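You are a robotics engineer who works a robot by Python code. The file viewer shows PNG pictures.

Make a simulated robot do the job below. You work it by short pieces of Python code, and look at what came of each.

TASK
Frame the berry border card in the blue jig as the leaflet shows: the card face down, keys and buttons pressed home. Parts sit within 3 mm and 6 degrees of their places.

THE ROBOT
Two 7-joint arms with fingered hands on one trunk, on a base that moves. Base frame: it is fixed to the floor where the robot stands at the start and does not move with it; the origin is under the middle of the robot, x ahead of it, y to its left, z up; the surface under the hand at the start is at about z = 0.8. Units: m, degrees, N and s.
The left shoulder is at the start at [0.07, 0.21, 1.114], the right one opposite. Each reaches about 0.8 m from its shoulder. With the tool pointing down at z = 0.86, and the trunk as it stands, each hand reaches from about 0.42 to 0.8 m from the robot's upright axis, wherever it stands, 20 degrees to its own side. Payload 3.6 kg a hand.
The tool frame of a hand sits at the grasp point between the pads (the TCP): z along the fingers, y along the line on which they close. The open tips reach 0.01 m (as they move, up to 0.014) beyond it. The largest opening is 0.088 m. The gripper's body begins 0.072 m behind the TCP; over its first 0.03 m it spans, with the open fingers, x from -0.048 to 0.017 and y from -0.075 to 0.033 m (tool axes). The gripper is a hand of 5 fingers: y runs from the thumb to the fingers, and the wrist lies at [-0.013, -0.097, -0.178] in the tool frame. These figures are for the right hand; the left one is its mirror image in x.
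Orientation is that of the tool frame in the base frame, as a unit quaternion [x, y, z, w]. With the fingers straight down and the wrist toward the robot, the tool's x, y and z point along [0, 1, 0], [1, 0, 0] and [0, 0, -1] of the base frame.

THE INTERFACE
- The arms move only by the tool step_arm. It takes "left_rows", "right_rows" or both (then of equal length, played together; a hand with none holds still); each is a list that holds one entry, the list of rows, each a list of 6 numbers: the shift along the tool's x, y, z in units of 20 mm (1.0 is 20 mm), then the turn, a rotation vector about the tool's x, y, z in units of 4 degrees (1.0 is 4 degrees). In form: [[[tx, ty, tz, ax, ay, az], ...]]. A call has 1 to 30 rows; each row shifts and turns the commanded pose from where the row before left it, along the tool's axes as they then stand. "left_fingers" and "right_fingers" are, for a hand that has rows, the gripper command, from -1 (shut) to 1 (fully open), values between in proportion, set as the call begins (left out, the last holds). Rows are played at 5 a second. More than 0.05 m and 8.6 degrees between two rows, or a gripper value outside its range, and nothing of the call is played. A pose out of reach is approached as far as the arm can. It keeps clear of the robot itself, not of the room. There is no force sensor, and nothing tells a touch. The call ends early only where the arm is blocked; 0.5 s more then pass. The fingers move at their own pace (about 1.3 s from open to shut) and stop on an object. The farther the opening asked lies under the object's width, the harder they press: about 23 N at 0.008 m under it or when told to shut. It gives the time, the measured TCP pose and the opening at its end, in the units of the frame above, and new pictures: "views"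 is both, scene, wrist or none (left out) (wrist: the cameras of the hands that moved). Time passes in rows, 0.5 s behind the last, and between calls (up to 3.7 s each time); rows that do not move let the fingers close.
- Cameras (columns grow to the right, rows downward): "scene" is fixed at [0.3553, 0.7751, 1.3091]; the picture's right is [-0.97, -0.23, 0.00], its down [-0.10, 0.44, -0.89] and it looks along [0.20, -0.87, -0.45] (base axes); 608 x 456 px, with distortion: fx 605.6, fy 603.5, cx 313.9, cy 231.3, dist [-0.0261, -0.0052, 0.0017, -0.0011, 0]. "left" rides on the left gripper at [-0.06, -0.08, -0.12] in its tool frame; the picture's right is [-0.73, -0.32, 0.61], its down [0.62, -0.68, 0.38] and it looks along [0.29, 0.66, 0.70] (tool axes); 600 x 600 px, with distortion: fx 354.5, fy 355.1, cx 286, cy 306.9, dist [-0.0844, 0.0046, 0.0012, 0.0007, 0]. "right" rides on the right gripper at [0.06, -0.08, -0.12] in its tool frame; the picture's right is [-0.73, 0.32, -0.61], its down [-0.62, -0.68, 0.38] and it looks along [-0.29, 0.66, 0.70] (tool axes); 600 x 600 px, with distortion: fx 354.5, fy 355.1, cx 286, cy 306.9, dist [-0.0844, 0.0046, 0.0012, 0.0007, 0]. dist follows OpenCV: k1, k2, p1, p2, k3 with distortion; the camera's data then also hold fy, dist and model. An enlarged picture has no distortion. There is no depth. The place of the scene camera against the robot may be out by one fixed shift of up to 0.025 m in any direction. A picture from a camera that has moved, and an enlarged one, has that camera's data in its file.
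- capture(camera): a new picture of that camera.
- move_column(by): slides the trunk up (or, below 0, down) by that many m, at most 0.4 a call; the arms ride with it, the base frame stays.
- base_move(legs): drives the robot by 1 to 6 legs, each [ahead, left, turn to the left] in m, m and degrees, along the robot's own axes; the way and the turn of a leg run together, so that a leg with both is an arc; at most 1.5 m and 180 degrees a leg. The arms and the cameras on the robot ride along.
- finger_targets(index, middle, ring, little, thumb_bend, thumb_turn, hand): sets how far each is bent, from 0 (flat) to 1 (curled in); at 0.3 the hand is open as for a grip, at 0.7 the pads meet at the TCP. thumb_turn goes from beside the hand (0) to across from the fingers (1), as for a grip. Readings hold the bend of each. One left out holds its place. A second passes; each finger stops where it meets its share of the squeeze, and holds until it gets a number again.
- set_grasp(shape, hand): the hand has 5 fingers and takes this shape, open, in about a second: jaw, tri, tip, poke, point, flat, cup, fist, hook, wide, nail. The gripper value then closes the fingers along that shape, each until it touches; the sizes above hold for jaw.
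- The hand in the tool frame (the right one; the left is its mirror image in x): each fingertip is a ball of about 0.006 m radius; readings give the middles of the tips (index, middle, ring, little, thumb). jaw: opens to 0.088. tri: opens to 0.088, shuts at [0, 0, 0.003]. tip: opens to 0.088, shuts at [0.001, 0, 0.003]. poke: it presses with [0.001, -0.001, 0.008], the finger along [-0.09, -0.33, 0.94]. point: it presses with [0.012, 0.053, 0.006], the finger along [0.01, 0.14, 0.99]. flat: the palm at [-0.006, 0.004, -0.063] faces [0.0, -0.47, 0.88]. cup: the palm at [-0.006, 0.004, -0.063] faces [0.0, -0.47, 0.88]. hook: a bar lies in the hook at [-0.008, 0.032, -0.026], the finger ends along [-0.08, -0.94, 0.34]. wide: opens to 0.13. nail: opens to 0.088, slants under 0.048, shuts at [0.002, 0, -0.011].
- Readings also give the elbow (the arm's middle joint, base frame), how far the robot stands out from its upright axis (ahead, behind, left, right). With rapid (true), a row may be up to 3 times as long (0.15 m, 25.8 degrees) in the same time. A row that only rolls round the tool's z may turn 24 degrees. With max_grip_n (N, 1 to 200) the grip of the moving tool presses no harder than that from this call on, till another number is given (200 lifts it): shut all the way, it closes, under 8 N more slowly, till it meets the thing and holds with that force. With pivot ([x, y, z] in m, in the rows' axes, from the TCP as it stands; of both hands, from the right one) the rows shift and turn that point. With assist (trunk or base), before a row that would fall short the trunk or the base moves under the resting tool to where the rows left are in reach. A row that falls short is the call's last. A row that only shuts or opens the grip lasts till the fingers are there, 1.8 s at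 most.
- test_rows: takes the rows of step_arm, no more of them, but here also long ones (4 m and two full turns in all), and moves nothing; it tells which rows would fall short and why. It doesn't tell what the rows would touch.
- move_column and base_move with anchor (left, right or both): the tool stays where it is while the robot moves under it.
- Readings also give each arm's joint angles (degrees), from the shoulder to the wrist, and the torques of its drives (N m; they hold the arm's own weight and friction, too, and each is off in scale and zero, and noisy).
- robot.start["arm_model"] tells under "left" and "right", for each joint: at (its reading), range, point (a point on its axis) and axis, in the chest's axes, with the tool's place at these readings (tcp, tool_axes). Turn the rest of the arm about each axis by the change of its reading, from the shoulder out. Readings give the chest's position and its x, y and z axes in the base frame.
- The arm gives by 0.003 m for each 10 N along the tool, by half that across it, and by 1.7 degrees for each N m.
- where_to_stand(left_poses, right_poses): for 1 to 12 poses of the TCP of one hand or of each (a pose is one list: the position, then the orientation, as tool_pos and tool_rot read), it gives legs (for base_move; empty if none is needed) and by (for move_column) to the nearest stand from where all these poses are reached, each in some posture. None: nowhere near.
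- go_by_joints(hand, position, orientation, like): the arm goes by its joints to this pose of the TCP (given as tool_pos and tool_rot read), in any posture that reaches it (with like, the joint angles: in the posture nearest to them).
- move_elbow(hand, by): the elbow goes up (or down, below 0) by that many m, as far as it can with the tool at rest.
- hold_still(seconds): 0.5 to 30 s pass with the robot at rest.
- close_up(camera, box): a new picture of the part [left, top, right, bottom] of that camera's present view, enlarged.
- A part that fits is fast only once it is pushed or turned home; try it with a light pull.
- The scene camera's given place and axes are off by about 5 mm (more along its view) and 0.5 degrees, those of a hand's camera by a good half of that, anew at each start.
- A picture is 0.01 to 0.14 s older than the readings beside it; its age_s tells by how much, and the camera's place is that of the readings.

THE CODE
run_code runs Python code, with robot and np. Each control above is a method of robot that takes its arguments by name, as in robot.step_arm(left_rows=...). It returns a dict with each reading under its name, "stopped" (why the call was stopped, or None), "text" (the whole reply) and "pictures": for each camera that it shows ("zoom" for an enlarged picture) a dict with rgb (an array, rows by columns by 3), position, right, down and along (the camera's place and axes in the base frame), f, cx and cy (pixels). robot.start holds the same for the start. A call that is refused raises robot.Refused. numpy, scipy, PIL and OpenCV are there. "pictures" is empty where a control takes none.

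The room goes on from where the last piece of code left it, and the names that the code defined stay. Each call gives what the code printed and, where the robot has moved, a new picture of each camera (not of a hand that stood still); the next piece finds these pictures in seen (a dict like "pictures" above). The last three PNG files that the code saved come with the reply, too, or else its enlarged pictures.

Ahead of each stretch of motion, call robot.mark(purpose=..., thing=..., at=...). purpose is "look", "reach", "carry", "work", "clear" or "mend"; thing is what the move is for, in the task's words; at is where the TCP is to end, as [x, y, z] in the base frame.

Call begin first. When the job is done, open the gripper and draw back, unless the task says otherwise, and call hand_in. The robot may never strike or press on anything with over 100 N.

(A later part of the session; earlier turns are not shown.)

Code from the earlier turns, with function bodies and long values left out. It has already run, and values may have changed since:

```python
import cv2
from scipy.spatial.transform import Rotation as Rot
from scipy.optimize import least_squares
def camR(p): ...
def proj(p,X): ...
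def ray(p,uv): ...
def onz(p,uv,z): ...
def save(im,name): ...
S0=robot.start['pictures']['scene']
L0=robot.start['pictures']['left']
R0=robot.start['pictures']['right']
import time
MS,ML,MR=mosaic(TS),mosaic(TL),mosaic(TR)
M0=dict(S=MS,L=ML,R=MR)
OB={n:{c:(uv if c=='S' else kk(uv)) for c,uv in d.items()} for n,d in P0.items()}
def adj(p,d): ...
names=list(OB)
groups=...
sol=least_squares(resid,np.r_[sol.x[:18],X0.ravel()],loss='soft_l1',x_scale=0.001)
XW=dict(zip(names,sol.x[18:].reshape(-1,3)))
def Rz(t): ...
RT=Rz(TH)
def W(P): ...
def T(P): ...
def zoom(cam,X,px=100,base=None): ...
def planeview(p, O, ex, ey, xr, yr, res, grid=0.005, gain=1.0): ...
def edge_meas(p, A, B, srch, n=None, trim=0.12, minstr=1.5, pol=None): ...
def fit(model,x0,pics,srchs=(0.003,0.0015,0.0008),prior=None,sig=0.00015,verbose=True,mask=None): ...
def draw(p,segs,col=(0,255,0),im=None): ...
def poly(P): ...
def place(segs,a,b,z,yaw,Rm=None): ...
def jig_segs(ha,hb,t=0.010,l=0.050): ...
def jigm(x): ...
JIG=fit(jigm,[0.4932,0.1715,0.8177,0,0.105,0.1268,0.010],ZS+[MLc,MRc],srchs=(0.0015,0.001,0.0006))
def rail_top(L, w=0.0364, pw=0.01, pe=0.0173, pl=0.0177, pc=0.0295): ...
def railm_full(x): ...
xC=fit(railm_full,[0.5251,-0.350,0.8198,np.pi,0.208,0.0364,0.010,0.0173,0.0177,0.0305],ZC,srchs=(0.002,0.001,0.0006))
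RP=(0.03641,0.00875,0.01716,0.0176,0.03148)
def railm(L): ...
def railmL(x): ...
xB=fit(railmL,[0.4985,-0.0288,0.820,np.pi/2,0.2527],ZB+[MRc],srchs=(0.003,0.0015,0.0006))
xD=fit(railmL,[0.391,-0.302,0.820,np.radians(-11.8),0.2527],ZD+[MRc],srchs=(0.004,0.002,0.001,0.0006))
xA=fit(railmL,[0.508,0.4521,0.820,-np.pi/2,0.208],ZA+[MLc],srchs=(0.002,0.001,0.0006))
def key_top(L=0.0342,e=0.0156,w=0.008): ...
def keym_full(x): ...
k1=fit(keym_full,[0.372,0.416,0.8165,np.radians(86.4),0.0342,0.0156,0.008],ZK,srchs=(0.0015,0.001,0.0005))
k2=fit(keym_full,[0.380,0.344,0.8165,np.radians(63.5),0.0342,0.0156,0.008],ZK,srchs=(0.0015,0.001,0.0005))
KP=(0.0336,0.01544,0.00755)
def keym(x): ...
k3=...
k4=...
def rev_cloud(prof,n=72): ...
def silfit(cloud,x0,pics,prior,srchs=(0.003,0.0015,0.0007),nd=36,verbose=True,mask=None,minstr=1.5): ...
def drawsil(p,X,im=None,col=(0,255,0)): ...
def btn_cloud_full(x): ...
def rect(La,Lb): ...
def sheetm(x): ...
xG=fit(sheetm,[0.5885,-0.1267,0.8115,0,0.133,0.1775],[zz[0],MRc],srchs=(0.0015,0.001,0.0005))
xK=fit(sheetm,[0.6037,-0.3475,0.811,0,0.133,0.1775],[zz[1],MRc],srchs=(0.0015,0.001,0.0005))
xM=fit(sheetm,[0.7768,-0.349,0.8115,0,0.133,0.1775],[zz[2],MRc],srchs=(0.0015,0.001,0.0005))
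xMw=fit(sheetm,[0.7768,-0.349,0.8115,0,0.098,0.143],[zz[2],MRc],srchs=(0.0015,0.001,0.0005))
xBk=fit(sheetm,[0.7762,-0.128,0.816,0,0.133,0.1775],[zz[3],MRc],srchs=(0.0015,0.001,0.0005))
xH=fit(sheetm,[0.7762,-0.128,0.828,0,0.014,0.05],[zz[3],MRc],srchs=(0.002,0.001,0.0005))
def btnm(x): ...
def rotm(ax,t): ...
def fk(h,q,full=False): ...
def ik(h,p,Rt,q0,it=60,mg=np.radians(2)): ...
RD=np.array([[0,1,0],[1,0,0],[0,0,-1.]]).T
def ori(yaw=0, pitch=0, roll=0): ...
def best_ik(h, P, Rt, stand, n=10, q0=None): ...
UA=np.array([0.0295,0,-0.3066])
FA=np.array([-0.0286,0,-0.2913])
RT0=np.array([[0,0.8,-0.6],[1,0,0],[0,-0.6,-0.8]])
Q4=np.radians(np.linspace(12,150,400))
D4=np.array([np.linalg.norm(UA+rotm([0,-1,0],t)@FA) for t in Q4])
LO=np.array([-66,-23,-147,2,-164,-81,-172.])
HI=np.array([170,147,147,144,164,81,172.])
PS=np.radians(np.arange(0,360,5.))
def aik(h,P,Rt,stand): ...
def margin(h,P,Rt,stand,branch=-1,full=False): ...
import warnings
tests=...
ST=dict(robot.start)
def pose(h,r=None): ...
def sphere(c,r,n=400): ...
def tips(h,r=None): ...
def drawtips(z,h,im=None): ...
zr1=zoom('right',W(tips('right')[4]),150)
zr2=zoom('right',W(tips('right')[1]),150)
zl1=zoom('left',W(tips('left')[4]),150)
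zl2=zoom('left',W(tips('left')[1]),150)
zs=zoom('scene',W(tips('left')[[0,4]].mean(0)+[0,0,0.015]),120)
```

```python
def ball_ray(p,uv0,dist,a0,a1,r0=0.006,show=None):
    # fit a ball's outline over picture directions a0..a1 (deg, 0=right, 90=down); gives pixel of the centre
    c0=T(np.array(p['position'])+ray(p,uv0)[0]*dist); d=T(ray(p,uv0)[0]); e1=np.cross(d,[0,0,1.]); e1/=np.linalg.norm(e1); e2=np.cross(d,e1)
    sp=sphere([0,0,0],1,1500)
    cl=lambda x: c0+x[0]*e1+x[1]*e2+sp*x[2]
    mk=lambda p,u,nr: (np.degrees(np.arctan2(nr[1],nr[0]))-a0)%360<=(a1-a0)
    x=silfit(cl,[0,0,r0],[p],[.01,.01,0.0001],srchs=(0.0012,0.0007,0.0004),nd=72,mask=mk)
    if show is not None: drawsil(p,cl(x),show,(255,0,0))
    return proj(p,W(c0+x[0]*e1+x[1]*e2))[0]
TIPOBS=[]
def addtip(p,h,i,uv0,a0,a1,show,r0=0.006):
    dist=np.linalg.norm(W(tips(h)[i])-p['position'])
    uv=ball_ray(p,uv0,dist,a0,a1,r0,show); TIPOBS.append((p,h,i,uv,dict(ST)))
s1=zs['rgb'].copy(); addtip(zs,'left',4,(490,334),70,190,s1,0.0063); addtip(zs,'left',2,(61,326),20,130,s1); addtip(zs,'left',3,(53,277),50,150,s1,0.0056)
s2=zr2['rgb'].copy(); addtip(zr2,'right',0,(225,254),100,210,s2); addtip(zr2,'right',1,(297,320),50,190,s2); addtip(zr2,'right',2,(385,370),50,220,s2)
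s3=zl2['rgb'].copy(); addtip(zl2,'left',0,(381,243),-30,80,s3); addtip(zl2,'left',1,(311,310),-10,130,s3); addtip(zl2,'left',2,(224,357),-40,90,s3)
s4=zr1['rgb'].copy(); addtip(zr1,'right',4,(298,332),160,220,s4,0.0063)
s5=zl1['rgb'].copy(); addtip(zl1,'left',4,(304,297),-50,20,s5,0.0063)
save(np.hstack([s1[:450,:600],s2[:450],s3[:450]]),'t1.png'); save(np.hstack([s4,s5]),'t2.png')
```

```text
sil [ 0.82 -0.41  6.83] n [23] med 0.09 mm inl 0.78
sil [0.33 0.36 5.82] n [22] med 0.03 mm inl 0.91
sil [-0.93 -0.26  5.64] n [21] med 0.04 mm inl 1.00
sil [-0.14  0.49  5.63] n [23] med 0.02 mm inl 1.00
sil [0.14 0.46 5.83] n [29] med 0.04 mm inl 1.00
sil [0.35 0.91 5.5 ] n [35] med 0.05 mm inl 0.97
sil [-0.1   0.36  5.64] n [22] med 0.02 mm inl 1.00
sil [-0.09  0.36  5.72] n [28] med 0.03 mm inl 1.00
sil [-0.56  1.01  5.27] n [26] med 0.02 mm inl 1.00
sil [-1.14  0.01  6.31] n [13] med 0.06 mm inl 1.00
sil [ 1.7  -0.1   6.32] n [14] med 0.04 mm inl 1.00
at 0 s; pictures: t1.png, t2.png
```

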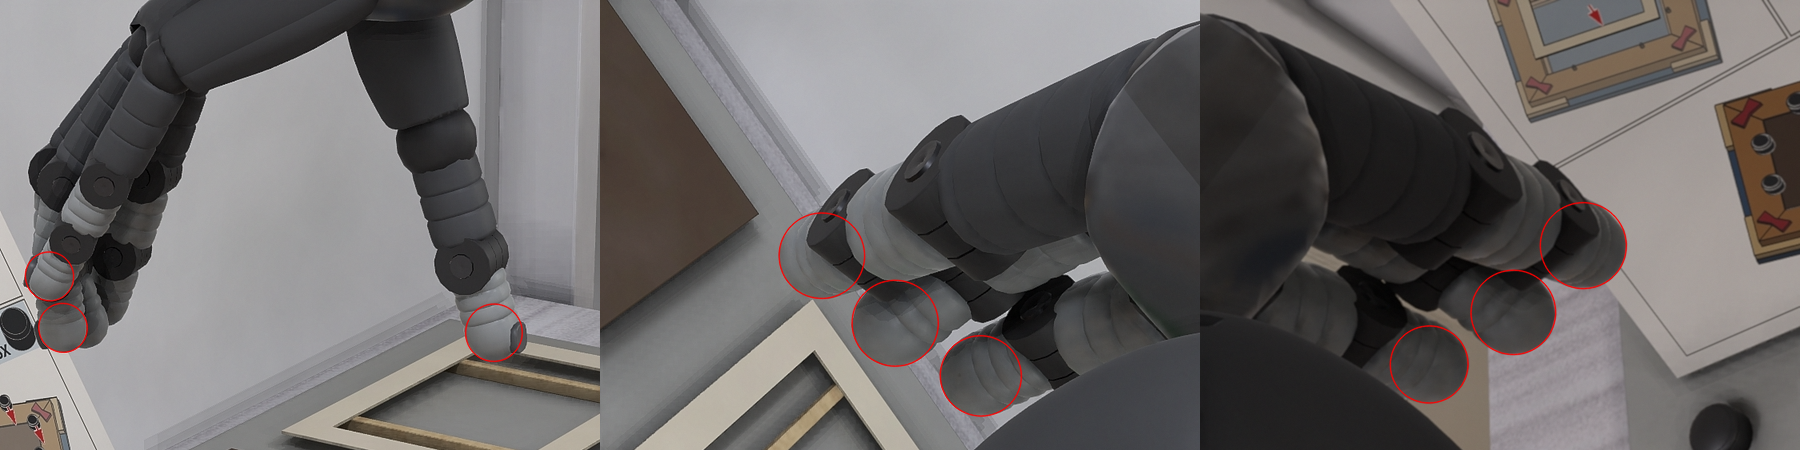

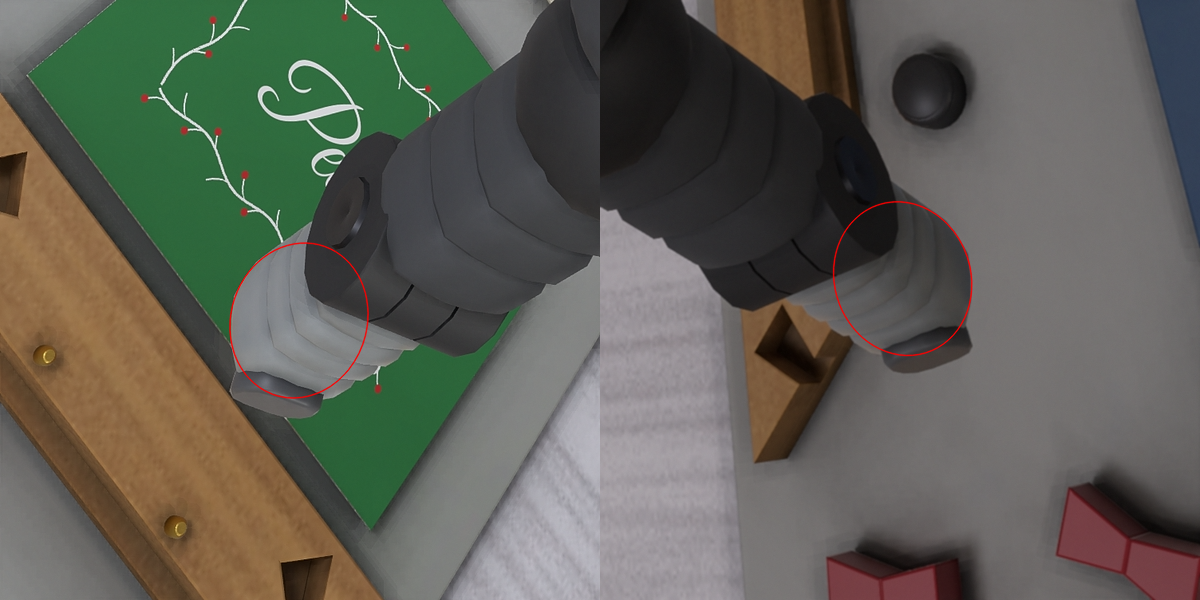

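```python
def nomR(h):
    s=-1 if h=='left' else 1
    al=np.array([-0.2907*s,0.658,0.6947]); rt=np.array([-0.7255,0.322*s,-0.608*s]); al/=np.linalg.norm(al); rt-=al*(rt@al); rt/=np.linalg.norm(rt)
    return np.array([rt,np.cross(al,rt),al]).T, np.array([0.06*s,-0.08,-0.12])
def tool_from_cam(p,h,he=None):
    # tool pose (table axes) that a camera pose implies
    Rn,tn=nomR(h)
    if he is not None: tn=tn+Rn@he[:3]; Rn=Rn@Rot.from_rotvec(he[3:]).as_matrix()
    Rc=RT.T@Rot.from_matrix(camR(p).T).as_matrix(); Rt=Rc@Rn.T
    return T(p['position'])-Rt@tn,Rt
def cam_from_tool(p,h,P,Rt,he):
    Rn,tn=nomR(h); tn=tn+Rn@he[:3]; Rn=Rn@Rot.from_rotvec(he[3:]).as_matrix()
    q=dict(p); q['position']=W(P+Rt@tn); q['right'],q['down'],q['along']=(RT@Rt@Rn).T; return q
HH={'L':'left','R':'right'}
RD0={h:(pose(h,robot.start),tool_from_cam(robot.start['pictures'][h],h)) for h in ('left','right')}
tipnom=np.array([[0.005,0.0485,0.002],[-0.009,0.0497,0.0033],[-0.0228,0.0501,0],[-0.0361,0.048,-0.0157],[0,-0.05,0.0008]])
def unpack(x):
    C={'S':adj(M0['S'],x[:6])}; TP={}
    for i,c in enumerate('LR'):
        h=HH[c]; d=x[18+6*i:24+6*i]; P,Rt=RD0[h][0]; P=P+d[:3]; Rt=Rot.from_rotvec(d[3:]).as_matrix()@Rt; TP[h]=(P,Rt)
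        C[c]=cam_from_tool(M0[c],h,P,Rt,x[6+6*i:12+6*i])
    return C,TP
def resid2(x):
    C,TP=unpack(x); X=x[30:].reshape(-1,3); r=[]
    for i,n in enumerate(names):
        for c,uv in OB[n].items(): r+=list((proj(C[c],X[i])[0]-uv)/0.8)
    for g in groups:
        z=np.array([X[names.index(n),2] for n in g]); r+=list((z-z.mean())/0.0002)
    for p,h,i,uv,st in TIPOBS:
        c={'scene':'S','left':'L','right':'R'}[p['cam']]; q=dict(p); q.update({k:C[c][k] for k in ('position','right','down','along')})
        P,Rt=TP[h]; X1=W(P+Rt@(tipnom[i]*[(-1 if h=='left' else 1),1,1])); mpp=np.linalg.norm(X1-q['position'])/q['f']
        r+=list((proj(q,X1)[0]-uv)*mpp/(0.0008 if (i==4 and c!='S') else 0.0004))
    r+=list(x[0:3]/0.015)+list(x[3:6]/np.radians(0.5))
    for o in (6,12): r+=list(x[o:o+3]/0.003)+list(x[o+3:o+6]/np.radians(0.35))
    for h in TP:
        for P,Rt in RD0[h]: r+=list((TP[h][0]-P)/0.0007)+list(Rot.from_matrix(TP[h][1]@Rt.T).as_rotvec()/np.radians(0.15))
    return np.array(r)
s2_=least_squares(resid2,np.r_[sol.x[:6],np.zeros(24),sol.x[18:]],loss='soft_l1',x_scale=0.001)
x=s2_.x
for i,c in enumerate(['S','heL','heR','tL','tR']): print(c,x[6*i:6*i+3]*1000,np.degrees(x[6*i+3:6*i+6]))
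r=resid2(x); n0=sum(2*len(OB[n]) for n in names)+sum(map(len,groups)); print(r[n0:n0+22].reshape(-1,2).T)
X2=dict(zip(names,x[30:].reshape(-1,3)))
for n in ('tA1','tA2','tC1','tC2','cd_bl','bk_br','kA1','lf_itl'): print(n,T(X2[n]),(T(X2[n])-T(XW[n]))*1000)
cov=np.linalg.inv(s2_.jac.T@s2_.jac); sd=np.sqrt(np.diag(cov)); print(sd[30+3*names.index('tC1'):][:3]*1000, sd[30+3*names.index('tA1'):][:3]*1000)
```

```text
S [-3.8837  6.5687 -6.8416] [0.5057 0.0114 0.3281]
heL [-0.5111 -0.9934 -3.0832] [0.1885 0.2307 0.3685]
heR [ 0.0948 -2.2736 -0.3928] [ 0.2467 -0.1267 -0.223 ]
tL [ 0.2315  0.1598 -1.3081] [-0.007  -0.0025  0.0077]
tR [-0.5471  0.0993  0.0801] [-0.0069 -0.0276  0.0582]
[[-0.3463  0.0897  0.1871  0.4894 -0.681  -0.2414 -0.1428  0.2772 -0.2194  0.7266 -0.3118]
 [-1.1319 -0.456   1.9696  1.3116 -0.1795 -0.5979  1.2356 -0.1904 -0.5751  0.2006  0.1278]]
tA1 [0.6082 0.447  0.827 ] [-3.4713 -4.7831  7.301 ]
tA2 [0.4036 0.4473 0.8271] [-0.8433 -5.3819  7.3528]
tC1 [ 0.5247 -0.2429  0.827 ] [-0.5727  3.2135  7.3017]
tC2 [ 0.525  -0.4477  0.8271] [0.0091 6.2201 7.3327]
cd_bl [ 0.6676 -0.2549  0.8183] [-2.4352  3.9121  7.4182]
bk_br [ 0.8382 -0.2125  0.8229] [-4.5435  3.889   7.0774]
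kA1 [0.3805 0.4272 0.824 ] [-0.5152 -5.1831  7.5378]
lf_itl [0.7972 0.4305 1.0471] [-5.7166 -3.9308  4.4044]
[1.3033 0.878  1.0549] [0.9931 1.1881 1.0548]
at 0 s; pictures: none, as the robot has not moved
```

```python
from scipy.sparse import lil_matrix
# similarity old->new from the landmarks
A_=T(np.array([XW[n] for n in names])); B_=T(np.array([X2[n] for n in names]))
ca,cb=A_.mean(0),B_.mean(0); U,Sg,Vt=np.linalg.svd((B_-cb).T@(A_-ca)); Rs=U@Vt; sc=Sg.sum()/((A_-ca)**2).sum(); dy=np.arctan2(Rs[1,0],Rs[0,0]); print(sc,np.degrees(Rot.from_matrix(Rs).as_rotvec()))
def mp(x,n=4):
    y=np.array(x,float); y[:3]=sc*Rs@(y[:3]-ca)+cb
    if len(y)>3: y[3]+=dy; y[4:]*=sc
    return y
PAR={'scene':x[:6].copy(),'he_left':x[6:12].copy(),'he_right':x[12:18].copy()}
PRI={'scene':(np.zeros(6),np.r_[[0.015]*3,[np.radians(.5)]*3]),'he_left':(np.zeros(6),np.r_[[0.003]*3,[np.radians(.35)]*3]),'he_right':(np.zeros(6),np.r_[[0.003]*3,[np.radians(.35)]*3])}
STOP={}
def newstop(sid,h,st,raw,d=None):
    STOP[sid]=dict(h=h,rd=[pose(h,st),tool_from_cam(raw,h)],st={k:v for k,v in st.items() if k!='pictures'}); PAR[sid]=np.zeros(6) if d is None else d
newstop('L0','left',robot.start,L0,x[18:24].copy()); newstop('R0','right',robot.start,R0,x[24:30].copy())
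def stoppose(sid,Pm=None):
    Pm=Pm or PAR; P,Rt=STOP[sid]['rd'][0]; d=Pm[sid]; return P+d[:3],Rot.from_rotvec(d[3:]).as_matrix()@Rt
def cp(p,sid,Pm=None):
    Pm=Pm or PAR; raw=p.get('raw',p)
    if sid=='scene': q=adj(raw,Pm['scene'])
    else:
        h=STOP[sid]['h']; q=cam_from_tool(raw,h,*stoppose(sid,Pm),Pm['he_'+h])
    q['raw']=raw; q['sid']=sid
    if 'flt' in p: q['flt']=p['flt']
    return q
PAR['rp']=np.r_[RP]*sc; PAR['Ls']=np.array([0.20806*sc]); PAR['Ll']=np.array([0.2524*sc]); PAR['zr']=np.array([mp(xC)[2]]); PAR['kp']=np.r_[KP]*sc;  PAR['zk']=np.array([mp(k1)[2]])
OBJ={}
for n,xx,Ln in (('A',xA,'Ls'),('B',xB,'Ll'),('C',xC,'Ls'),('D',xD,'Ll')):
    PAR[n]=mp(xx)[[0,1,3]]; OBJ[n]=((n,Ln,'rp','zr'),lambda v,L,rp,z: place(rail_top(L[0],*rp),v[0],v[1],z[0],v[2]))
for n,xx in (('k1',k1),('k2',k2),('k3',k3),('k4',k4)):
    PAR[n]=mp(xx)[[0,1,3]]; OBJ[n]=((n,'kp','zk'),lambda v,kp,z: place(key_top(*kp),v[0],v[1],z[0],v[2]))
PAR['jig']=mp(JIG); OBJ['jig']=(('jig',),jigm)
for n,xx in (('glass',xG),('card',xK),('mat',xM),('matw',xMw),('back',xBk),('handle',xH)):
    PAR[n]=mp(xx); OBJ[n]=((n,),sheetm)
for n in names: PAR['p_'+n]=X2[n].copy()
def osegs(n,Pm=None):
    Pm=Pm or PAR; return OBJ[n][1](*[Pm[k] for k in OBJ[n][0]])
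VIEW=[]
def addview(sid,pics,objs): VIEW.append(dict(sid=sid,pics=[p.get('raw',p) for p in pics],objs=list(objs),ms=None))
def measure(v,s):
    ms=[]
    for raw in v['pics']:
        if 'flt' not in raw: raw['flt']=cv2.GaussianBlur(raw['rgb'].astype(np.float32),(0,0),0.8)
        p=cp(raw,v['sid'])
        for n in v['objs']:
            rows=[(j,t,*u,*nr,mpp) for j,(A,B) in enumerate(osegs(n)) for t,u,nr,mpp in edge_meas(p,A,B,s)]
            if len(rows)>=3: ms.append((raw,n,np.array(rows)))
    v['ms']=ms
def solve(free=None,views=None,sig=0.0003,verbose=True,nfev=15,rdsig=(0.0007,0.15)):
    views=VIEW if views is None else views; full=free is None
    blocks=[]
    def deps(sid): return ['scene'] if sid=='scene' else [sid,'he_'+STOP[sid]['h']]
    for v in views:
        for raw,n,m in v['ms']:
            def f(Pm,raw=raw,n=n,m=m,sid=v['sid']):
                sg=np.array(osegs(n,Pm)); i=m[:,0].astype(int); X=sg[i,0]+(sg[i,1]-sg[i,0])*m[:,1:2]
                r=((proj(cp(raw,sid,Pm),W(X))-m[:,2:4])*m[:,4:6]).sum(1)*m[:,6]/sig
                return np.sign(r)*np.sqrt(np.log1p(2*r*r)/2+1e-16)
            blocks.append((deps(v['sid'])+list(OBJ[n][0]),f,'e'))
    if full:
        for n in names:
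            for c,uv in OB[n].items():
                sid={'S':'scene','L':'L0','R':'R0'}[c]
                blocks.append((deps(sid)+['p_'+n],lambda Pm,n=n,c=c,uv=uv,sid=sid:(proj(cp(M0[c],sid,Pm),Pm['p_'+n])[0]-uv)/1.2,'p'))
        for g in groups[5:]:
            blocks.append((['p_'+n for n in g],lambda Pm,g=g:(lambda z:(z-z.mean())/0.0003)(np.array([Pm['p_'+n][2] for n in g])),'g'))
        for raw,sid,hs,tp,uv,sg in TIPS:
            def f(Pm,raw=raw,sid=sid,hs=hs,tp=tp,uv=uv,sg=sg):
                q=cp(raw,sid,Pm); P,Rt=stoppose(hs,Pm); X1=W(P+Rt@tp); return (proj(q,X1)[0]-uv)*np.linalg.norm(X1-q['position'])/q['f']/sg
            blocks.append((deps(sid)+[hs],f,'t'))
        for k_,(m_,s_) in PRI.items(): blocks.append(([k_],lambda Pm,k_=k_,m_=m_,s_=s_:(Pm[k_]-m_)/s_,'r'))
    for sid in STOP:
        if full and not any(v['sid']==sid for v in views): continue
        def f(Pm,sid=sid):
            P,Rt=stoppose(sid,Pm); return np.concatenate([np.r_[(P-P1)/rdsig[0],Rot.from_matrix(Rt@R1.T).as_rotvec()/np.radians(rdsig[1])] for P1,R1 in STOP[sid]['rd']])
        blocks.append(([sid],f,'s'))
    keys=[k_ for k_ in PAR if (full or k_ in free) and any(k_ in b[0] for b in blocks)]
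    blocks=[b for b in blocks if any(k_ in keys for k_ in b[0])]
    off=dict(zip(keys,np.cumsum([0]+[len(PAR[k_]) for k_ in keys]))); N=sum(len(PAR[k_]) for k_ in keys)
    for it in range(nfev):
        H=np.eye(N)*1e2; g=np.zeros(N); cost={}
        for dp,f,ty in blocks:
            r=f(PAR); ks=[k_ for k_ in dict.fromkeys(dp) if k_ in off]; idx=np.concatenate([off[k_]+np.arange(len(PAR[k_])) for k_ in ks]); J=[]
            for k_ in ks:
                for j in range(len(PAR[k_])):
                    PAR[k_][j]+=1e-6; J.append((f(PAR)-r)/1e-6); PAR[k_][j]-=1e-6
            J=np.array(J).T
            if ty=='e':  # back to plain residuals with weights
                r0=np.sign(r)*np.sqrt(np.expm1(2*r*r)/2); dr=np.where(abs(r0)>1e-4,r0/(1+2*r0*r0)/np.where(abs(r)>1e-9,r,1),1); J=J/dr[:,None]; w=1/np.sqrt(1+2*r0*r0); J=J*w[:,None]; r=r0*w
                cost.setdefault('e0',[]).append(r0*sig*1000)
            H[np.ix_(idx,idx)]+=J.T@J; g[idx]+=J.T@r; cost.setdefault(ty,[]).append(r)
        dx=-np.linalg.solve(H,g)
        for k_ in keys: PAR[k_]=PAR[k_]+dx[off[k_]:off[k_]+len(PAR[k_])]
        if abs(dx).max()<2e-5: break
    C_=np.linalg.inv(H); SD={k_:np.sqrt(np.diag(C_))[off[k_]:off[k_]+len(PAR[k_])] for k_ in keys}
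    if verbose: print('it',it,{k_:(len(np.concatenate(v)),round(float(np.median(abs(np.concatenate(v)))),3)) for k_,v in cost.items()})
    return SD
TIPS=[(p['raw'],{'scene':'scene','left':'L0','right':'R0'}[p['cam']],'L0' if h=='left' else 'R0',tipnom[i]*[(-1 if h=='left' else 1),1,1],uv,0.0008 if (i==4 and p['cam']!='scene') or i==3 else 0.0004) for p,h,i,uv,st in TIPOBS]
ALL=list(OBJ)
addview('scene',[MS],ALL); addview('L0',[ML],['A','k1','k2','jig']); addview('R0',[MR],['B','C','D','k4','jig','glass','card','mat','matw','back','handle'])
t=time.time()
for s in (0.001,0.0006):
    for v in VIEW: measure(v,s)
    SD=solve(nfev=4)
print(time.time()-t)
def show(ks):
    for k_ in ks: print(k_,np.round(PAR[k_]*1000,2),'+-',np.round(SD[k_]*1000,2) if k_ in SD else '')
show(['scene','he_left','he_right','L0','R0','Ls','Ll','zr','zk','jig','A','B','C','D','glass','card'])
```

```text
0.9878917809123235 [0.0026 0.0571 0.1482]
it 3 {'e0': (1578, 0.062), 'e': (1578, 0.199), 'p': (160, 0.171), 'g': (13, 0.185), 't': (22, 0.419), 'r': (18, 0.502), 's': (24, 0.348)}
it 3 {'e0': (1579, 0.058), 'e': (1579, 0.187), 'p': (160, 0.174), 'g': (13, 0.184), 't': (22, 0.425), 'r': (18, 0.502), 's': (24, 0.343)}
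4.546767711639404
scene [-4.18  7.59 -5.33 10.    0.05  5.71] +- [1.53 1.45 0.6  0.22 0.28 1.66]
he_left [-0.31 -0.96 -3.26  3.38  3.04  6.59] +- [0.42 0.47 0.37 2.17 1.93 2.01]
he_right [ 0.09 -2.52 -0.82  3.15 -2.09 -3.59] +- [0.43 0.45 0.75 2.06 1.9  2.02]
L0 [ 0.27  0.22 -1.06  0.01 -0.07  0.16] +- [0.48 0.48 0.44 1.73 1.68 1.73]
R0 [-0.41  0.26  0.4  -0.17 -0.49  0.86] +- [0.48 0.48 0.44 1.76 1.74 1.73]
Ls [205.74] +- [0.36]
Ll [249.76] +- [0.44]
zr [827.17] +- [0.69]
zk [824.44] +- [0.7]
jig [491.6  169.73 824.79   1.99 103.38 125.42  10.29] +- [0.49 0.46 0.7  1.66 0.17 0.2  0.04]
A [  505.98   447.94 -1571.9 ] +- [0.71 0.76 1.79]
B [ 497.66  -28.04 1573.82] +- [0.56 0.43 1.89]
C [ 524.74 -345.42 3144.05] +- [0.92 0.7  1.76]
D [ 392.39 -296.66 -201.  ] +- [0.84 0.7  1.77]
glass [ 587.5  -124.67  818.13    1.98  131.21  175.73] +- [0.69 0.47 0.7  1.94 0.23 0.29]
card [ 602.57 -343.15  817.04    1.72  132.54  175.84] +- [0.96 0.71 0.72 1.99 0.25 0.34]
at 0 s; pictures: none, as the robot has not moved
```

```python
def flip(Rm): return Rm@Rz(np.pi)
tests=[('left','A90',(0.506,0.43,0.83),ori(90)),('left','A-90',(0.506,0.43,0.83),ori(-90)),('left','L-90lf',(0.492,0.277,0.835),ori(-90)),('left','L-90rt',(0.492,0.063,0.835),ori(-90)),
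('left','Bpk',(0.4977,-0.01,0.83),ori(-90)),('left','Bpl',(0.577,0.17,0.835),ori(0)),
('right','CpkR',(0.507,-0.345,0.83),ori(0)),('right','C>lft',(0.492,0.277,0.835),ori(90)),('left','CpkL',(0.507,-0.345,0.83),ori(0)),
('right','Dpk',(0.41,-0.30,0.83),ori(-11.5)),('right','Dpl',(0.406,0.17,0.835),ori(0)),
('left','GpkL',(0.5875,-0.025,0.82),ori(0,0,-20)),('right','GpkR',(0.5875,-0.225,0.82),ori(0,0,20)),('left','GplL',(0.492,0.27,0.845),ori(0,0,-20)),('right','GplR',(0.492,0.07,0.845),ori(0,0,20)),
('left','cdL90',(0.60,-0.27,0.85),ori(-90,45)),('left','cdL60',(0.58,-0.27,0.85),ori(-60,45)),('right','cdR',(0.60,-0.42,0.825),ori(0,0,0)),
('left','up90',(0.492,0.245,0.87),flip(ori(-90,70))),('left','up60',(0.47,0.245,0.87),flip(ori(-60,70))),
('right','key4',(0.69,-0.245,0.825),ori(0)),('left','b2',(0.636,0.423,0.82),ori(-30)),('right','mat',(0.715,-0.345,0.82),ori(0)),('right','back',(0.772,-0.125,0.83),ori(0)),('right','backp',(0.492,0.17,0.84),ori(0))]
print(' '*18,' '.join('%6s'%t[1] for t in tests))
for hd in (19.2,10,0,-12):
  for b in (-0.1,0,0.06,0.12):
    for zc in (1.114,1.19):
        print('%-18s'%str((b,hd,zc)),' '.join('%6d'%margin(h,P,Rt,(0,b,hd,zc),branch=0) for h,n,P,Rt in tests))
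```

```text
A90   A-90 L-90lf L-90rt    Bpk    Bpl   CpkR  C>lft   CpkL    Dpk    Dpl   GpkL   GpkR   GplL   GplR  cdL90  cdL60    cdR   up90   up60   key4     b2    mat   back  backp
(-0.1, 19.2, 1.114)     10    -99      5     27     30     36     14      3    -99    -99      7     31     31     44     19    -99      3     40     10     31     30    -99     38     33     11
(-0.1, 19.2, 1.19)     16    -99      2     29     29     40     22    -99    -99      3      6     27     39     51     20    -99    -99     47     12     36     37    -99     46     19     11
(0, 19.2, 1.114)        7    -99     19     29     20     32     23     32    -99      0     14     16     36     43     19    -99    -99     50     21     35     35    -99     45     36     14
(0, 19.2, 1.19)        11    -99     20     28     16     34     30     29    -99      8     11     12     44     49     20    -99    -99     58     23     40     43    -99     42     31     15
(0.06, 19.2, 1.114)      7      2     23     23      9     27     31     42    -99      6     11      5     42     40     13    -99    -99     51     26     38     39    -99     41     38     13
(0.06, 19.2, 1.19)      8    -99     25     20      5     27     38     41    -99     15      8      0     50     46     21    -99    -99     55     27     40     48    -99     29     31     13
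(0.12, 19.2, 1.114)      4     13     28     13     -2     20     35     42    -99     16      8     -9     50     39     10    -99    -99     45     29     38     42     15     24     39     12
(0.12, 19.2, 1.19)      7     12     29     10    -99     18     43     43    -99     23      5    -99     55     42     18    -99    -99     38     30     42     49    -99    -99     28     11
(-0.1, 10, 1.114)       8    -99     11     30     34     35     19    -99    -26     -1      0     42     38     45     23    -99     19     36     14     29     34    -99     40    -99      4
(-0.1, 10, 1.19)       14    -99     13     33     35     38     27    -99    -99      7      0     42     46     52     23    -99     11     45     17     36     38    -99     42    -99      3
(0, 10, 1.114)          5      0     22     35     33     30     27     16    -99      2     11     30     41     36     23    -99     -6     44     23     35     38    -99     42     22     16
(0, 10, 1.19)           8    -99     25     36     31     33     34     12    -99     11      9     27     50     43     22    -99    -99     52     26     42     43    -99     31    -99     15
(0.06, 10, 1.114)       4     10     27     35     25     29     34     30    -99      8     14     20     47     32     21    -99    -99     45     28     31     41     27     31     25     16
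(0.06, 10, 1.19)        7     12     30     34     22     31     38     27    -99     17     12     16     55     39     25    -99    -99     51     30     37     46      7     14      1     16
(0.12, 10, 1.114)       3     18     30     28     14     27     44     40    -99     17     12      8     51     31     16    -99    -99     44     31     29     43     38      6     22     16
(0.12, 10, 1.19)        6     20     33     25     10     28     51     38    -99     24      9      3     59     38     24    -99    -99     34     34     36     41     26    -99    -99     14
(-0.1, 0, 1.114)        6    -99     13     31     36     34     26    -99     -4      5     -7     39     42     40     21    -99     34     38     14     31     35    -99     36    -99    -10
(-0.1, 0, 1.19)        12    -99     17     35     38     37     31    -99     -9     10     -7     43     45     47     21    -99     29     43     19     38     38    -99     22    -99    -16
(0, 0, 1.114)           5      5     24     36     39     27     33     -4    -99      8      5     36     45     28     27    -99     15     42     21     28     38     31     25    -99      9
(0, 0, 1.19)            6      7     28     40     40     31     40    -99    -99     16      5     39     53     35     27    -99      4     50     28     34     38     14    -99    -99      8
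(0.06, 0, 1.114)        2     13     28     39     39     25     39     13    -99     13     11     32     47     24     27    -99     -4     43     28     23     41     41      3    -99     16
(0.06, 0, 1.19)         6     17     32     40     37     28     46      9    -99     21      9     32     55     31     28    -99    -99     42     33     30     34     34    -99    -99     15
(0.12, 0, 1.114)        0     19     31     38     30     24     42     25    -99     20     17     24     49     22     25    -99    -99     35     30     21     37     43    -99    -99     20
(0.12, 0, 1.19)         4     23     35     39     27     25     53     23    -99     27     12     20     55     30     31    -99    -99     22     36     27     24     44    -99    -99     17
(-0.1, -12, 1.114)     24    -99     21     30     36     31     31    -99      9     14    -20     37     43     34     10     33     52     38     25     35     22    -99    -99    -99    -99
(-0.1, -12, 1.19)      10    -99     19     37     41     37     32    -99      9     15    -22     41     45     41      9      0     47     44     20     41    -99    -99    -99    -99    -99
(0, -12, 1.114)        18     11     22     36     39     23     36    -99    -99     16     -2     33     45     21     25    -99     34     43     33     21     24     38    -99    -99     -1
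(0, -12, 1.19)          4     11     30     42     44     28     41    -99    -99     24     -1     35     51     29     26    -99     28     39     29     28    -99     34    -99    -99     -3
(0.06, -12, 1.114)     12     17     28     39     41     22     39    -12    -99     20      5     31     48     16     31    -99     22     36     25     15     18     43    -99    -99      7
(0.06, -12, 1.19)       2     19     34     43     43     26     45    -99    -99     28      5     33     52     24     32    -99     13     23     34     22    -99     47    -99    -99      8
(0.12, -12, 1.114)      8     18     31     40     41     20     43      6    -99     27     12     30     46     14     32    -99      2     12     29     12    -99     43    -99    -99     15
(0.12, -12, 1.19)       2     26     38     43     44     22     48      1    -99     34     10     33     44     21     35    -99    -99    -99     36     19    -99     50    -99    -99     15
at 0 s; pictures: none, as the robot has not moved
```

```python
from scipy.spatial.transform import Slerp
CMD={'left':(stoppose('L0')[0],RT.T@RD),'right':(stoppose('R0')[0],RT.T@RD)}
def traj(start,wps,win=3):
    # wps: (P,R[,v mm per row[,w deg per row]])
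    Ps=[np.array(start[0],float)]; Rs_=[start[1]]; ts=[0.]
    for w in wps:
        P=np.array(w[0],float); Rm=w[1] if w[1] is not None else Rs_[-1]; v=(w[2] if len(w)>2 else 40)/1000; wv=w[3] if len(w)>3 else 7.5
        dt=max(np.linalg.norm(P-Ps[-1])/v,np.degrees(Rot.from_matrix(Rs_[-1].T@Rm).magnitude())/wv,1e-3)
        Ps.append(P); Rs_.append(Rm); ts.append(ts[-1]+dt)
    return np.array(ts),np.array(Ps),Rs_
def sample(tr,n,win):
    ts,Ps,Rs_=tr; sl=Slerp(ts,Rot.from_matrix(np.array(Rs_))); m=n-(win-1); out=[]
    for k_ in range(1,n+1):
        tt=np.clip((k_-np.linspace(0,win-1,2*win-1))/m,0,1)*ts[-1]
        P=np.stack([np.interp(tt,ts,Ps[:,i]) for i in range(3)],1).mean(0); out.append((P,sl(tt).mean().as_matrix()))
    return out
def torows(start,poses):
    P,Rm=start; rows=[]
    for P1,R1 in poses:
        rows.append([float(v) for v in np.r_[Rm.T@(P1-P)/0.02,np.degrees(Rot.from_matrix(Rm.T@R1).as_rotvec())/4]]); P,Rm=P1,R1
    return rows
def plan(left=None,right=None,win=3,start=None,n=None):
    start=start or CMD; trs={h:traj(start[h],w) for h,w in (('left',left),('right',right)) if w}
    n=n or int(max(np.ceil(t[0][-1]-1e-6) for t in trs.values()))+win-1; n=max(n,win)
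    return {h:sample(t,n,win) for h,t in trs.items()}
def gv(w): return float(np.clip(2*w/0.088-1,-1,1))
LOG=[]
def report(r,hs):
    for h in hs:
        P,Rm=pose(h,r); print(h,'cmd',np.round(CMD[h][0]*1000,1),'d',np.round((P-CMD[h][0])*1000,1),'dr',np.round(np.degrees(Rot.from_matrix(Rm@CMD[h][1].T).as_rotvec()),2),'w %.1f'%(r[h+'_width']*1000),'q',np.round(r[h+'_joint angles']).astype(int))
    if r['stopped']: print('STOPPED',r['stopped'])
def upd(r):
    global ST
    ST=dict(ST); ST.update({k_:v for k_,v in r.items() if k_!='pictures'}); return r
def play(ps,lf=None,rf=None,**kw):
    n=len(next(iter(ps.values()))); nch=int(np.ceil(n/30)); cuts=np.linspace(0,n,nch+1).astype(int)
    for c in range(nch):
        a={h+'_rows':[torows(CMD[h],p[cuts[c]:cuts[c+1]])] for h,p in ps.items()}
        if c==0:
            if lf is not None: a['left_fingers']=gv(lf)
            if rf is not None: a['right_fingers']=gv(rf)
        r=upd(robot.step_arm(**a,**kw))
        for h,p in ps.items(): CMD[h]=p[cuts[c+1]-1]
        LOG.append((dict(CMD),{k_:v for k_,v in r.items() if k_!='pictures'}))
        if r['stopped']: print(r['text'][:1500]); break
    report(r,ps); return r
def go(left=None,right=None,lf=None,rf=None,win=3,n=None,**kw): return play(plan(left,right,win,n=n),lf,rf,**kw)
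def test(left=None,right=None,start=None):
    a={}
    ps=plan(left,right,win=1,n=28)
    for h,p in ps.items(): a[h+'_rows']=[torows(CMD[h],p)]
    r=robot.test_rows(**a); print(r['text']); return r
def mark(purpose,thing,P): robot.mark(purpose=purpose,thing=thing,at=[float(v) for v in W(P)])
ZR=PAR['zr'][0]; ZT=ZR-0.0178; print(ZR,ZT)
r=test(left=[((0.506,0.43,0.86),ori(90)),((0.506,0.43,0.828),None),((0.506,0.43,0.88),None),((0.50,0.25,0.90),ori(0)),((0.492,0.063,0.87),ori(-90)),((0.492,0.063,0.835),None)])
r=test(right=[((0.41,-0.30,0.87),ori(-11.5)),((0.41,-0.30,0.828),None),((0.41,-0.30,0.88),None),((0.406,0.17,0.88),ori(0)),((0.406,0.17,0.835),ori(0))])
```

```text
0.8271715080180473 0.8093715080180472
every row is in reach
left fingertips at the last pose, as now bent (base frame): [[0.463, -0.146, 0.834], [0.476, -0.151, 0.833], [0.489, -0.156, 0.836], [0.502, -0.158, 0.852], [0.5, -0.054, 0.835]]
right hand would fall short: row 6, 7, 8, 12, 13, 14, 15, 16, 17, 18, 19, 20, 21, 22, 23, 24, 25, 26, 27 (row 6: joint 4 at its end (1 is at the shoulder); short by 0.021 m and 3.0 degrees; another posture of the arm reaches the last pose; with assist the robot looks for a place from which the rows are in reach)
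right fingertips at the last pose, as now bent (base frame): [[0.486, 0.017, 0.835], [0.482, 0.003, 0.834], [0.477, -0.01, 0.837], [0.471, -0.022, 0.853], [0.39, 0.044, 0.836]]
at 0 s; pictures: scene
```

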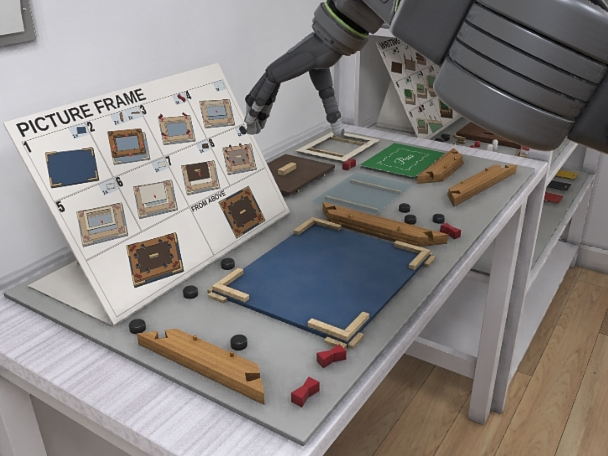

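```python
WR=PAR['rp'][0]
def railc(n): v=PAR[n]; return np.array([v[0]+np.cos(v[2])*WR/2,v[1]+np.sin(v[2])*WR/2,PAR['zr'][0]])
gA=railc('A')+[0.003,0,0]; RA=ori(np.degrees(PAR['A'][2])+180)
mark('reach','short frame rail',gA)
r=go(left=[(gA+[0,0,0.075],RA),(gA+[0,0,0.028],RA,25)],lf=0.050,views='both')
print(r['left_fingertips'],r['left_bend'],r['chest position'])
print(tool_from_cam(r['pictures']['left'],'left')[0]-CMD['left'][0])
```

```text
left cmd [509.  429.9 855.2] d [-1.7  0.3  0. ] dr [-0.07 -0.25  0.04] w 51.5 q [ 106   19 -136   73   85  -75  124]
[[-0.0053, 0.0314, 0.0032], [0.0097, 0.031, 0.0027], [0.023, 0.0317, 0.0], [0.0364, 0.0324, -0.0098], [0.0, -0.0315, 0.0037]] [0.47, 0.47, 0.47, 0.47, 0.46, 1.0] [0.0032, -0.0005, 1.1124]
[-0.0028  0.0002  0.0003]
at 4 s; pictures: scene, left
```

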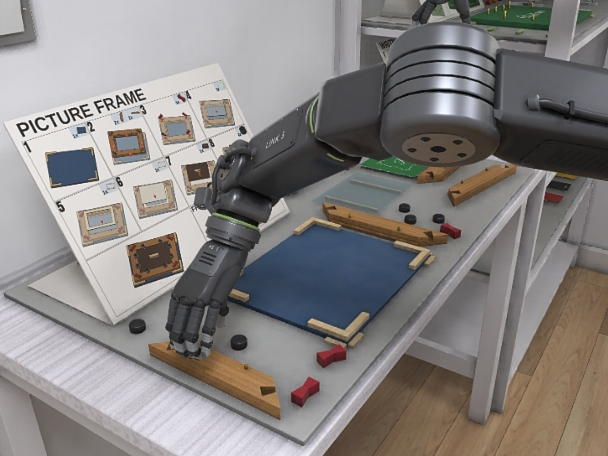

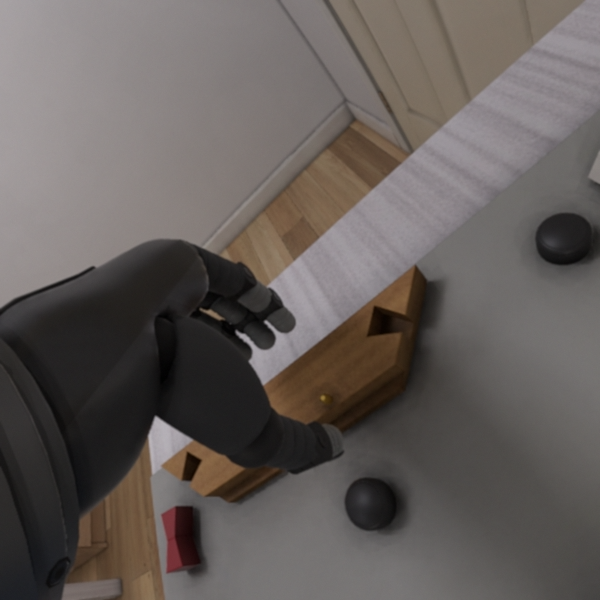

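```python
print(r['text'])
SC=lambda: cp(S0,'scene')
def zs_(X,px=100):
    u,v=proj(SC(),W(X))[0]; w=px; h=px*0.75; l=int(np.clip(u-w/2,0,608-w)); t=int(np.clip(v-h/2,0,456-h))
    return cp(robot.close_up(camera='scene',box=[l,t,int(l+w),int(t+h)])['pictures']['zoom'],'scene')
newstop('L1','left',ST,r['pictures']['left'])
z=zs_(gA+[0,0,0.01],190)
im=draw(z,osegs('A')+osegs('k1')+osegs('jig')); im=drawtips(z,'left',im)
w_=cp(r['pictures']['left'],'L1')
save(np.hstack([cv2.resize(im,(800,600),interpolation=cv2.INTER_CUBIC),drawtips(w_,'left',draw(w_,osegs('A')+osegs('k1')))]),'a.png')
```

```text
clock: 4.2
left_tool_pos: [0.6205, 0.2395, 0.8552]
left_tool_rot: [0.167, 0.986, -0.001, 0.002]
left_width: 0.0515
left_shape: jaw
left_bend: [0.47, 0.47, 0.47, 0.47, 0.46, 1.0]
left_fingertips: [[-0.0053, 0.0314, 0.0032], [0.0097, 0.031, 0.0027], [0.023, 0.0317, 0.0], [0.0364, 0.0324, -0.0098], [0.0, -0.0315, 0.0037]]
left_joint angles: [106.2, 19.4, -136.2, 73.4, 84.6, -75.3, 124.3]
left_joint torques: [13.7, -1.27, 4.45, -2.36, -0.82, -0.51, 0.09]
left_elbow: [0.3597, 0.2935, 1.1756]
right_tool_pos: [0.3888, -0.3903, 1.1074]
right_tool_rot: [0.707, 0.707, 0.0, -0.003]
right_width: 0.0875
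right_shape: jaw
right_bend: [0.3, 0.3, 0.3, 0.3, 0.3, 0.97]
right_fingertips: [[0.005, 0.0479, 0.0021], [-0.0093, 0.0494, 0.0033], [-0.0226, 0.0501, 0.0001], [-0.036, 0.0484, -0.0157], [0.0001, -0.05, 0.0012]]
right_joint angles: [36.2, 117.8, -15.9, 122.5, 106.9, -62.2, 24.6]
right_joint torques: [2.86, 7.79, 4.69, -2.92, -0.11, 0.46, 0.01]
right_elbow: [0.0092, -0.4862, 1.2402]
left joints allow a turn about the tool's z of: [80.0, -20.0]
trunk travel left (down, up): [-0.65, 0.29]
robot x, y, heading: [0.0024, -0.0003, -0.3]
stands out: [0.665, 0.267, 0.37, 0.561]
chest position: [0.0032, -0.0005, 1.1124]
chest axes: [[1.0, 0.0, -0.0023], [0.0, 1.0, 0.001], [0.0023, -0.001, 1.0]]
at 4 s; pictures: a.png
```

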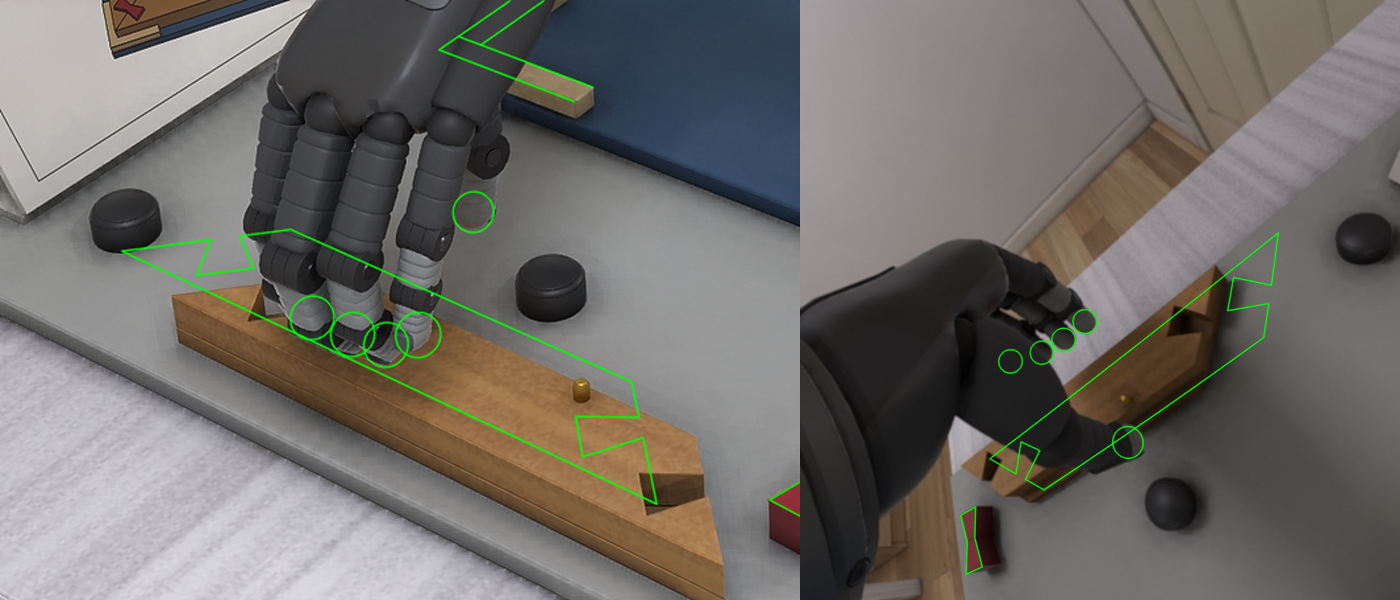

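```python
def wpic(h,sid,box=None):
    return cp(robot.close_up(camera=h,box=box)['pictures']['zoom'] if box else robot.capture(camera=h)['pictures'][h],sid)
def zw_(h,sid,X,px=150):
    base=cp(robot.start['pictures'][h],sid); u,v=proj(base,W(X))[0]; l=int(np.clip(u-px/2,0,600-px)); t=int(np.clip(v-px/2,0,600-px))
    return wpic(h,sid,[l,t,l+px,t+px])
tipsA=T(onz(z,[(173*0.76,296*0.76)],ZR)); print(tipsA)
def railfit(n,pics,x0=None,srchs=(0.004,0.002,0.001,0.0005)):
    L=PAR['Ls' if n in 'AC' else 'Ll'][0]; zz=PAR['zr'][0] if x0 is None or len(x0)<4 else x0[3]
    return fit(lambda v: place(rail_top(L,*PAR['rp']),v[0],v[1],zz,v[2]),(PAR[n] if x0 is None else x0)[:3],pics,srchs=srchs)
zA=[zs_([a,0.44,ZR],110) for a in (0.41,0.55)]
xa=railfit('A',zA,[tipsA[0,0]-0.1029,tipsA[0,1],PAR['A'][2]])
print(xa-PAR['A'])
Snow=cp(robot.capture(camera='scene')['pictures']['scene'],'scene')
d=np.abs(Snow['rgb'].astype(int)-S0['rgb'].astype(int)).max(2)
save(np.hstack([draw(zA[0],place(rail_top(PAR['Ls'][0],*PAR['rp']),xa[0],xa[1],ZR,xa[2]))[:450],np.dstack([np.clip(d*3,0,255).astype(np.uint8)]*3)[:450]]),'a.png')
```

```text
[[0.5784 0.4554 0.8272]]
fit [  477.04   456.28 -1582.13] n [39, 31] med 0.04 mm inl 0.96
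[-0.0289  0.0083 -0.0102]
at 4 s; pictures: a.png
```

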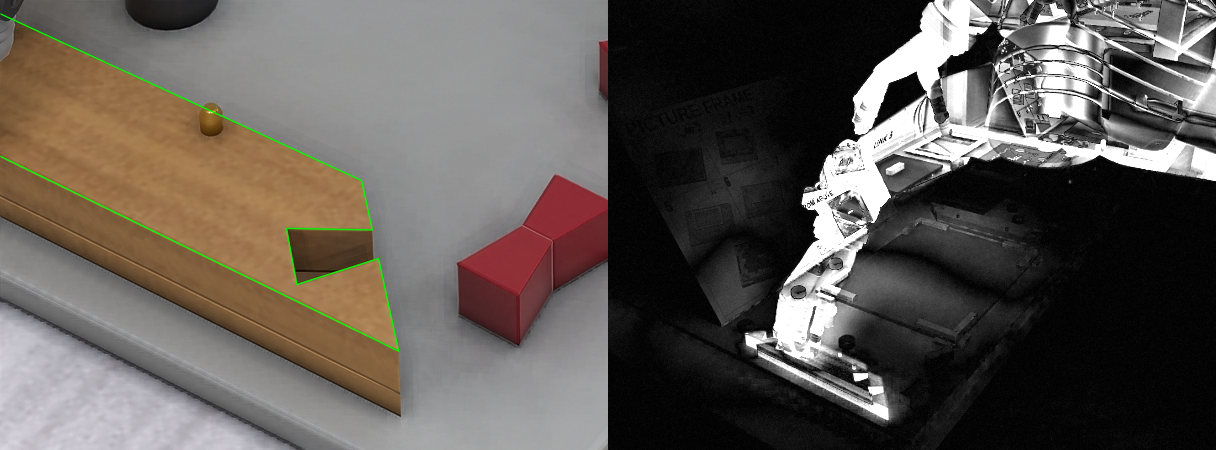

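```python
def newrail(n,Ln,v,zkey='zr'):
    PAR[n]=np.array(v[:3],float); OBJ[n]=((n,Ln,'rp',zkey),lambda v,L,rp,z: place(rail_top(L[0],*rp),v[0],v[1],z[0],v[2]))
newrail('A2','Ls',xa)
pl=[zw_('left','L1',[0.56,0.44,ZR],170),zw_('left','L1',[0.385,0.43,ZR],150)]
addview('L1',pl,['A2','k1']); addview('scene',zA,['A2','k1'])
for s in (0.002,0.001,0.0005):
    for v in VIEW[-2:]: measure(v,s)
    SD=solve(nfev=4)
show(['scene','he_left','L0','L1','Ls','Ll','zr','jig','A2'])
P,Rm=stoppose('L1'); print('true-cmd',(P-CMD['left'][0])*1000,np.degrees(Rot.from_matrix(Rm@CMD['left'][1].T).as_rotvec()))
save(np.hstack([draw(cp(p,'L1'),osegs('A2')+osegs('k1')) for p in pl]),'a.png')
```

```text
it 3 {'e0': (1745, 0.058), 'e': (1745, 0.188), 'p': (160, 0.191), 'g': (13, 0.187), 't': (22, 0.452), 'r': (18, 0.412), 's': (36, 0.376)}
it 3 {'e0': (1745, 0.058), 'e': (1745, 0.187), 'p': (160, 0.19), 'g': (13, 0.187), 't': (22, 0.452), 'r': (18, 0.413), 's': (36, 0.368)}
it 2 {'e0': (1744, 0.057), 'e': (1744, 0.184), 'p': (160, 0.191), 'g': (13, 0.187), 't': (22, 0.452), 'r': (18, 0.414), 's': (36, 0.372)}
scene [-6.19  8.16 -5.15  9.95  0.11  7.5 ] +- [1.07 0.93 0.53 0.21 0.28 1.32]
he_left [-0.05 -1.22 -3.52  1.94  1.92  7.48] +- [0.39 0.41 0.31 1.88 1.76 1.64]
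L0 [-0.27  0.32 -1.07 -0.76 -0.73  1.49] +- [0.36 0.37 0.36 1.57 1.57 1.42]
L1 [-0.07 -0.18  0.08 -0.59  2.61 -0.92] +- [0.41 0.41 0.38 1.74 1.63 1.46]
Ls [205.92] +- [0.27]
Ll [249.97] +- [0.33]
zr [827.12] +- [0.49]
jig [491.01 169.87 824.67   3.78 103.44 125.5   10.3 ] +- [0.38 0.34 0.49 1.31 0.13 0.15 0.04]
A2 [  475.78   456.71 -1580.85] +- [0.44 0.46 1.63]
true-cmd [-1.812   0.1514  0.1093] [-0.1087 -0.0954 -0.0155]
at 4 s; pictures: a.png
```

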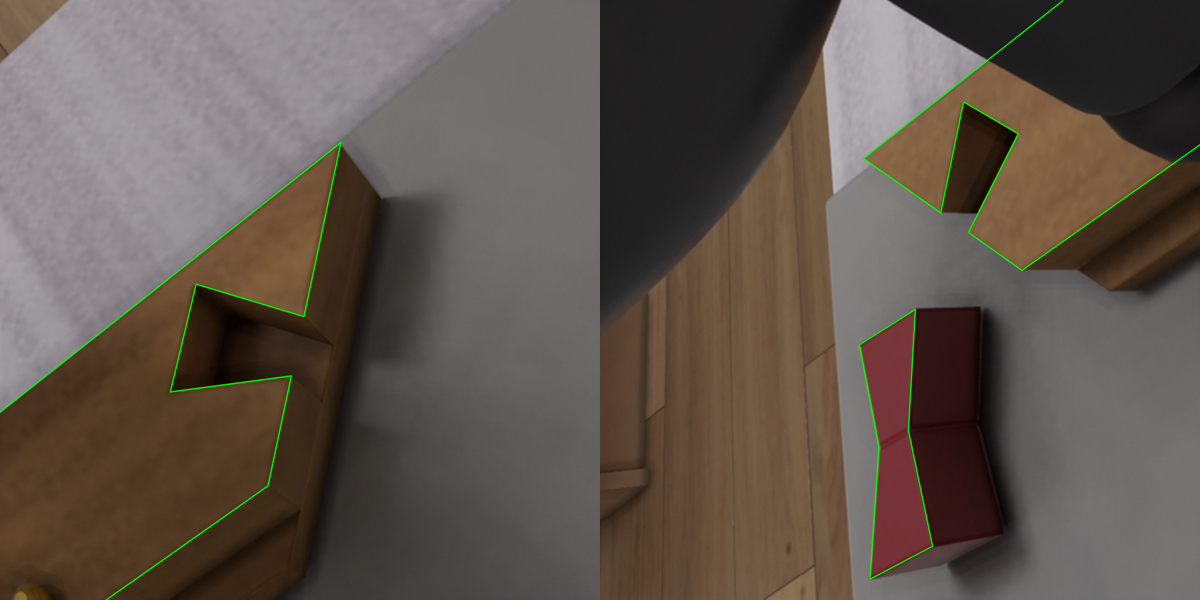

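```python
ZR=PAR['zr'][0]
OFF={'left':np.array([-0.0015,0,0]),'right':np.zeros(3)}
gA=railc('A2')+[0.003,0,-0.0005]-OFF['left']; RA=ori(np.degrees(PAR['A2'][2])+180)
mark('reach','short frame rail',gA)
r=go(left=[(gA+[0,0,0.022],RA,14),(gA,RA,9)],win=2)
def hold(h,n=1,w=None,**kw):
    return play({h:[CMD[h]]*n},lf=w if h=='left' else None,rf=w if h=='right' else None,**kw)
r=hold('left',1,0.030,views='both')
print(r['left_fingertips'],r['left_bend'])
```

```text
left cmd [480.1 438.7 826.6] d [-2.3  1.2 -0.5] dr [0.   0.   0.08] w 51.5 q [ 106   23 -139   81   80  -72  130]
left cmd [480.1 438.7 826.6] d [-2.1  1.3 -0.6] dr [0.   0.   0.08] w 30.5 q [ 106   23 -139   81   80  -72  130]
[[-0.0056, 0.0222, 0.0022], [0.0097, 0.0223, 0.0034], [0.0239, 0.0215, 0.0002], [0.0359, 0.018, -0.0101], [-0.0012, -0.0221, 0.0019]] [0.55, 0.55, 0.56, 0.61, 0.56, 1.0]
at 7 s; pictures: scene, left
```

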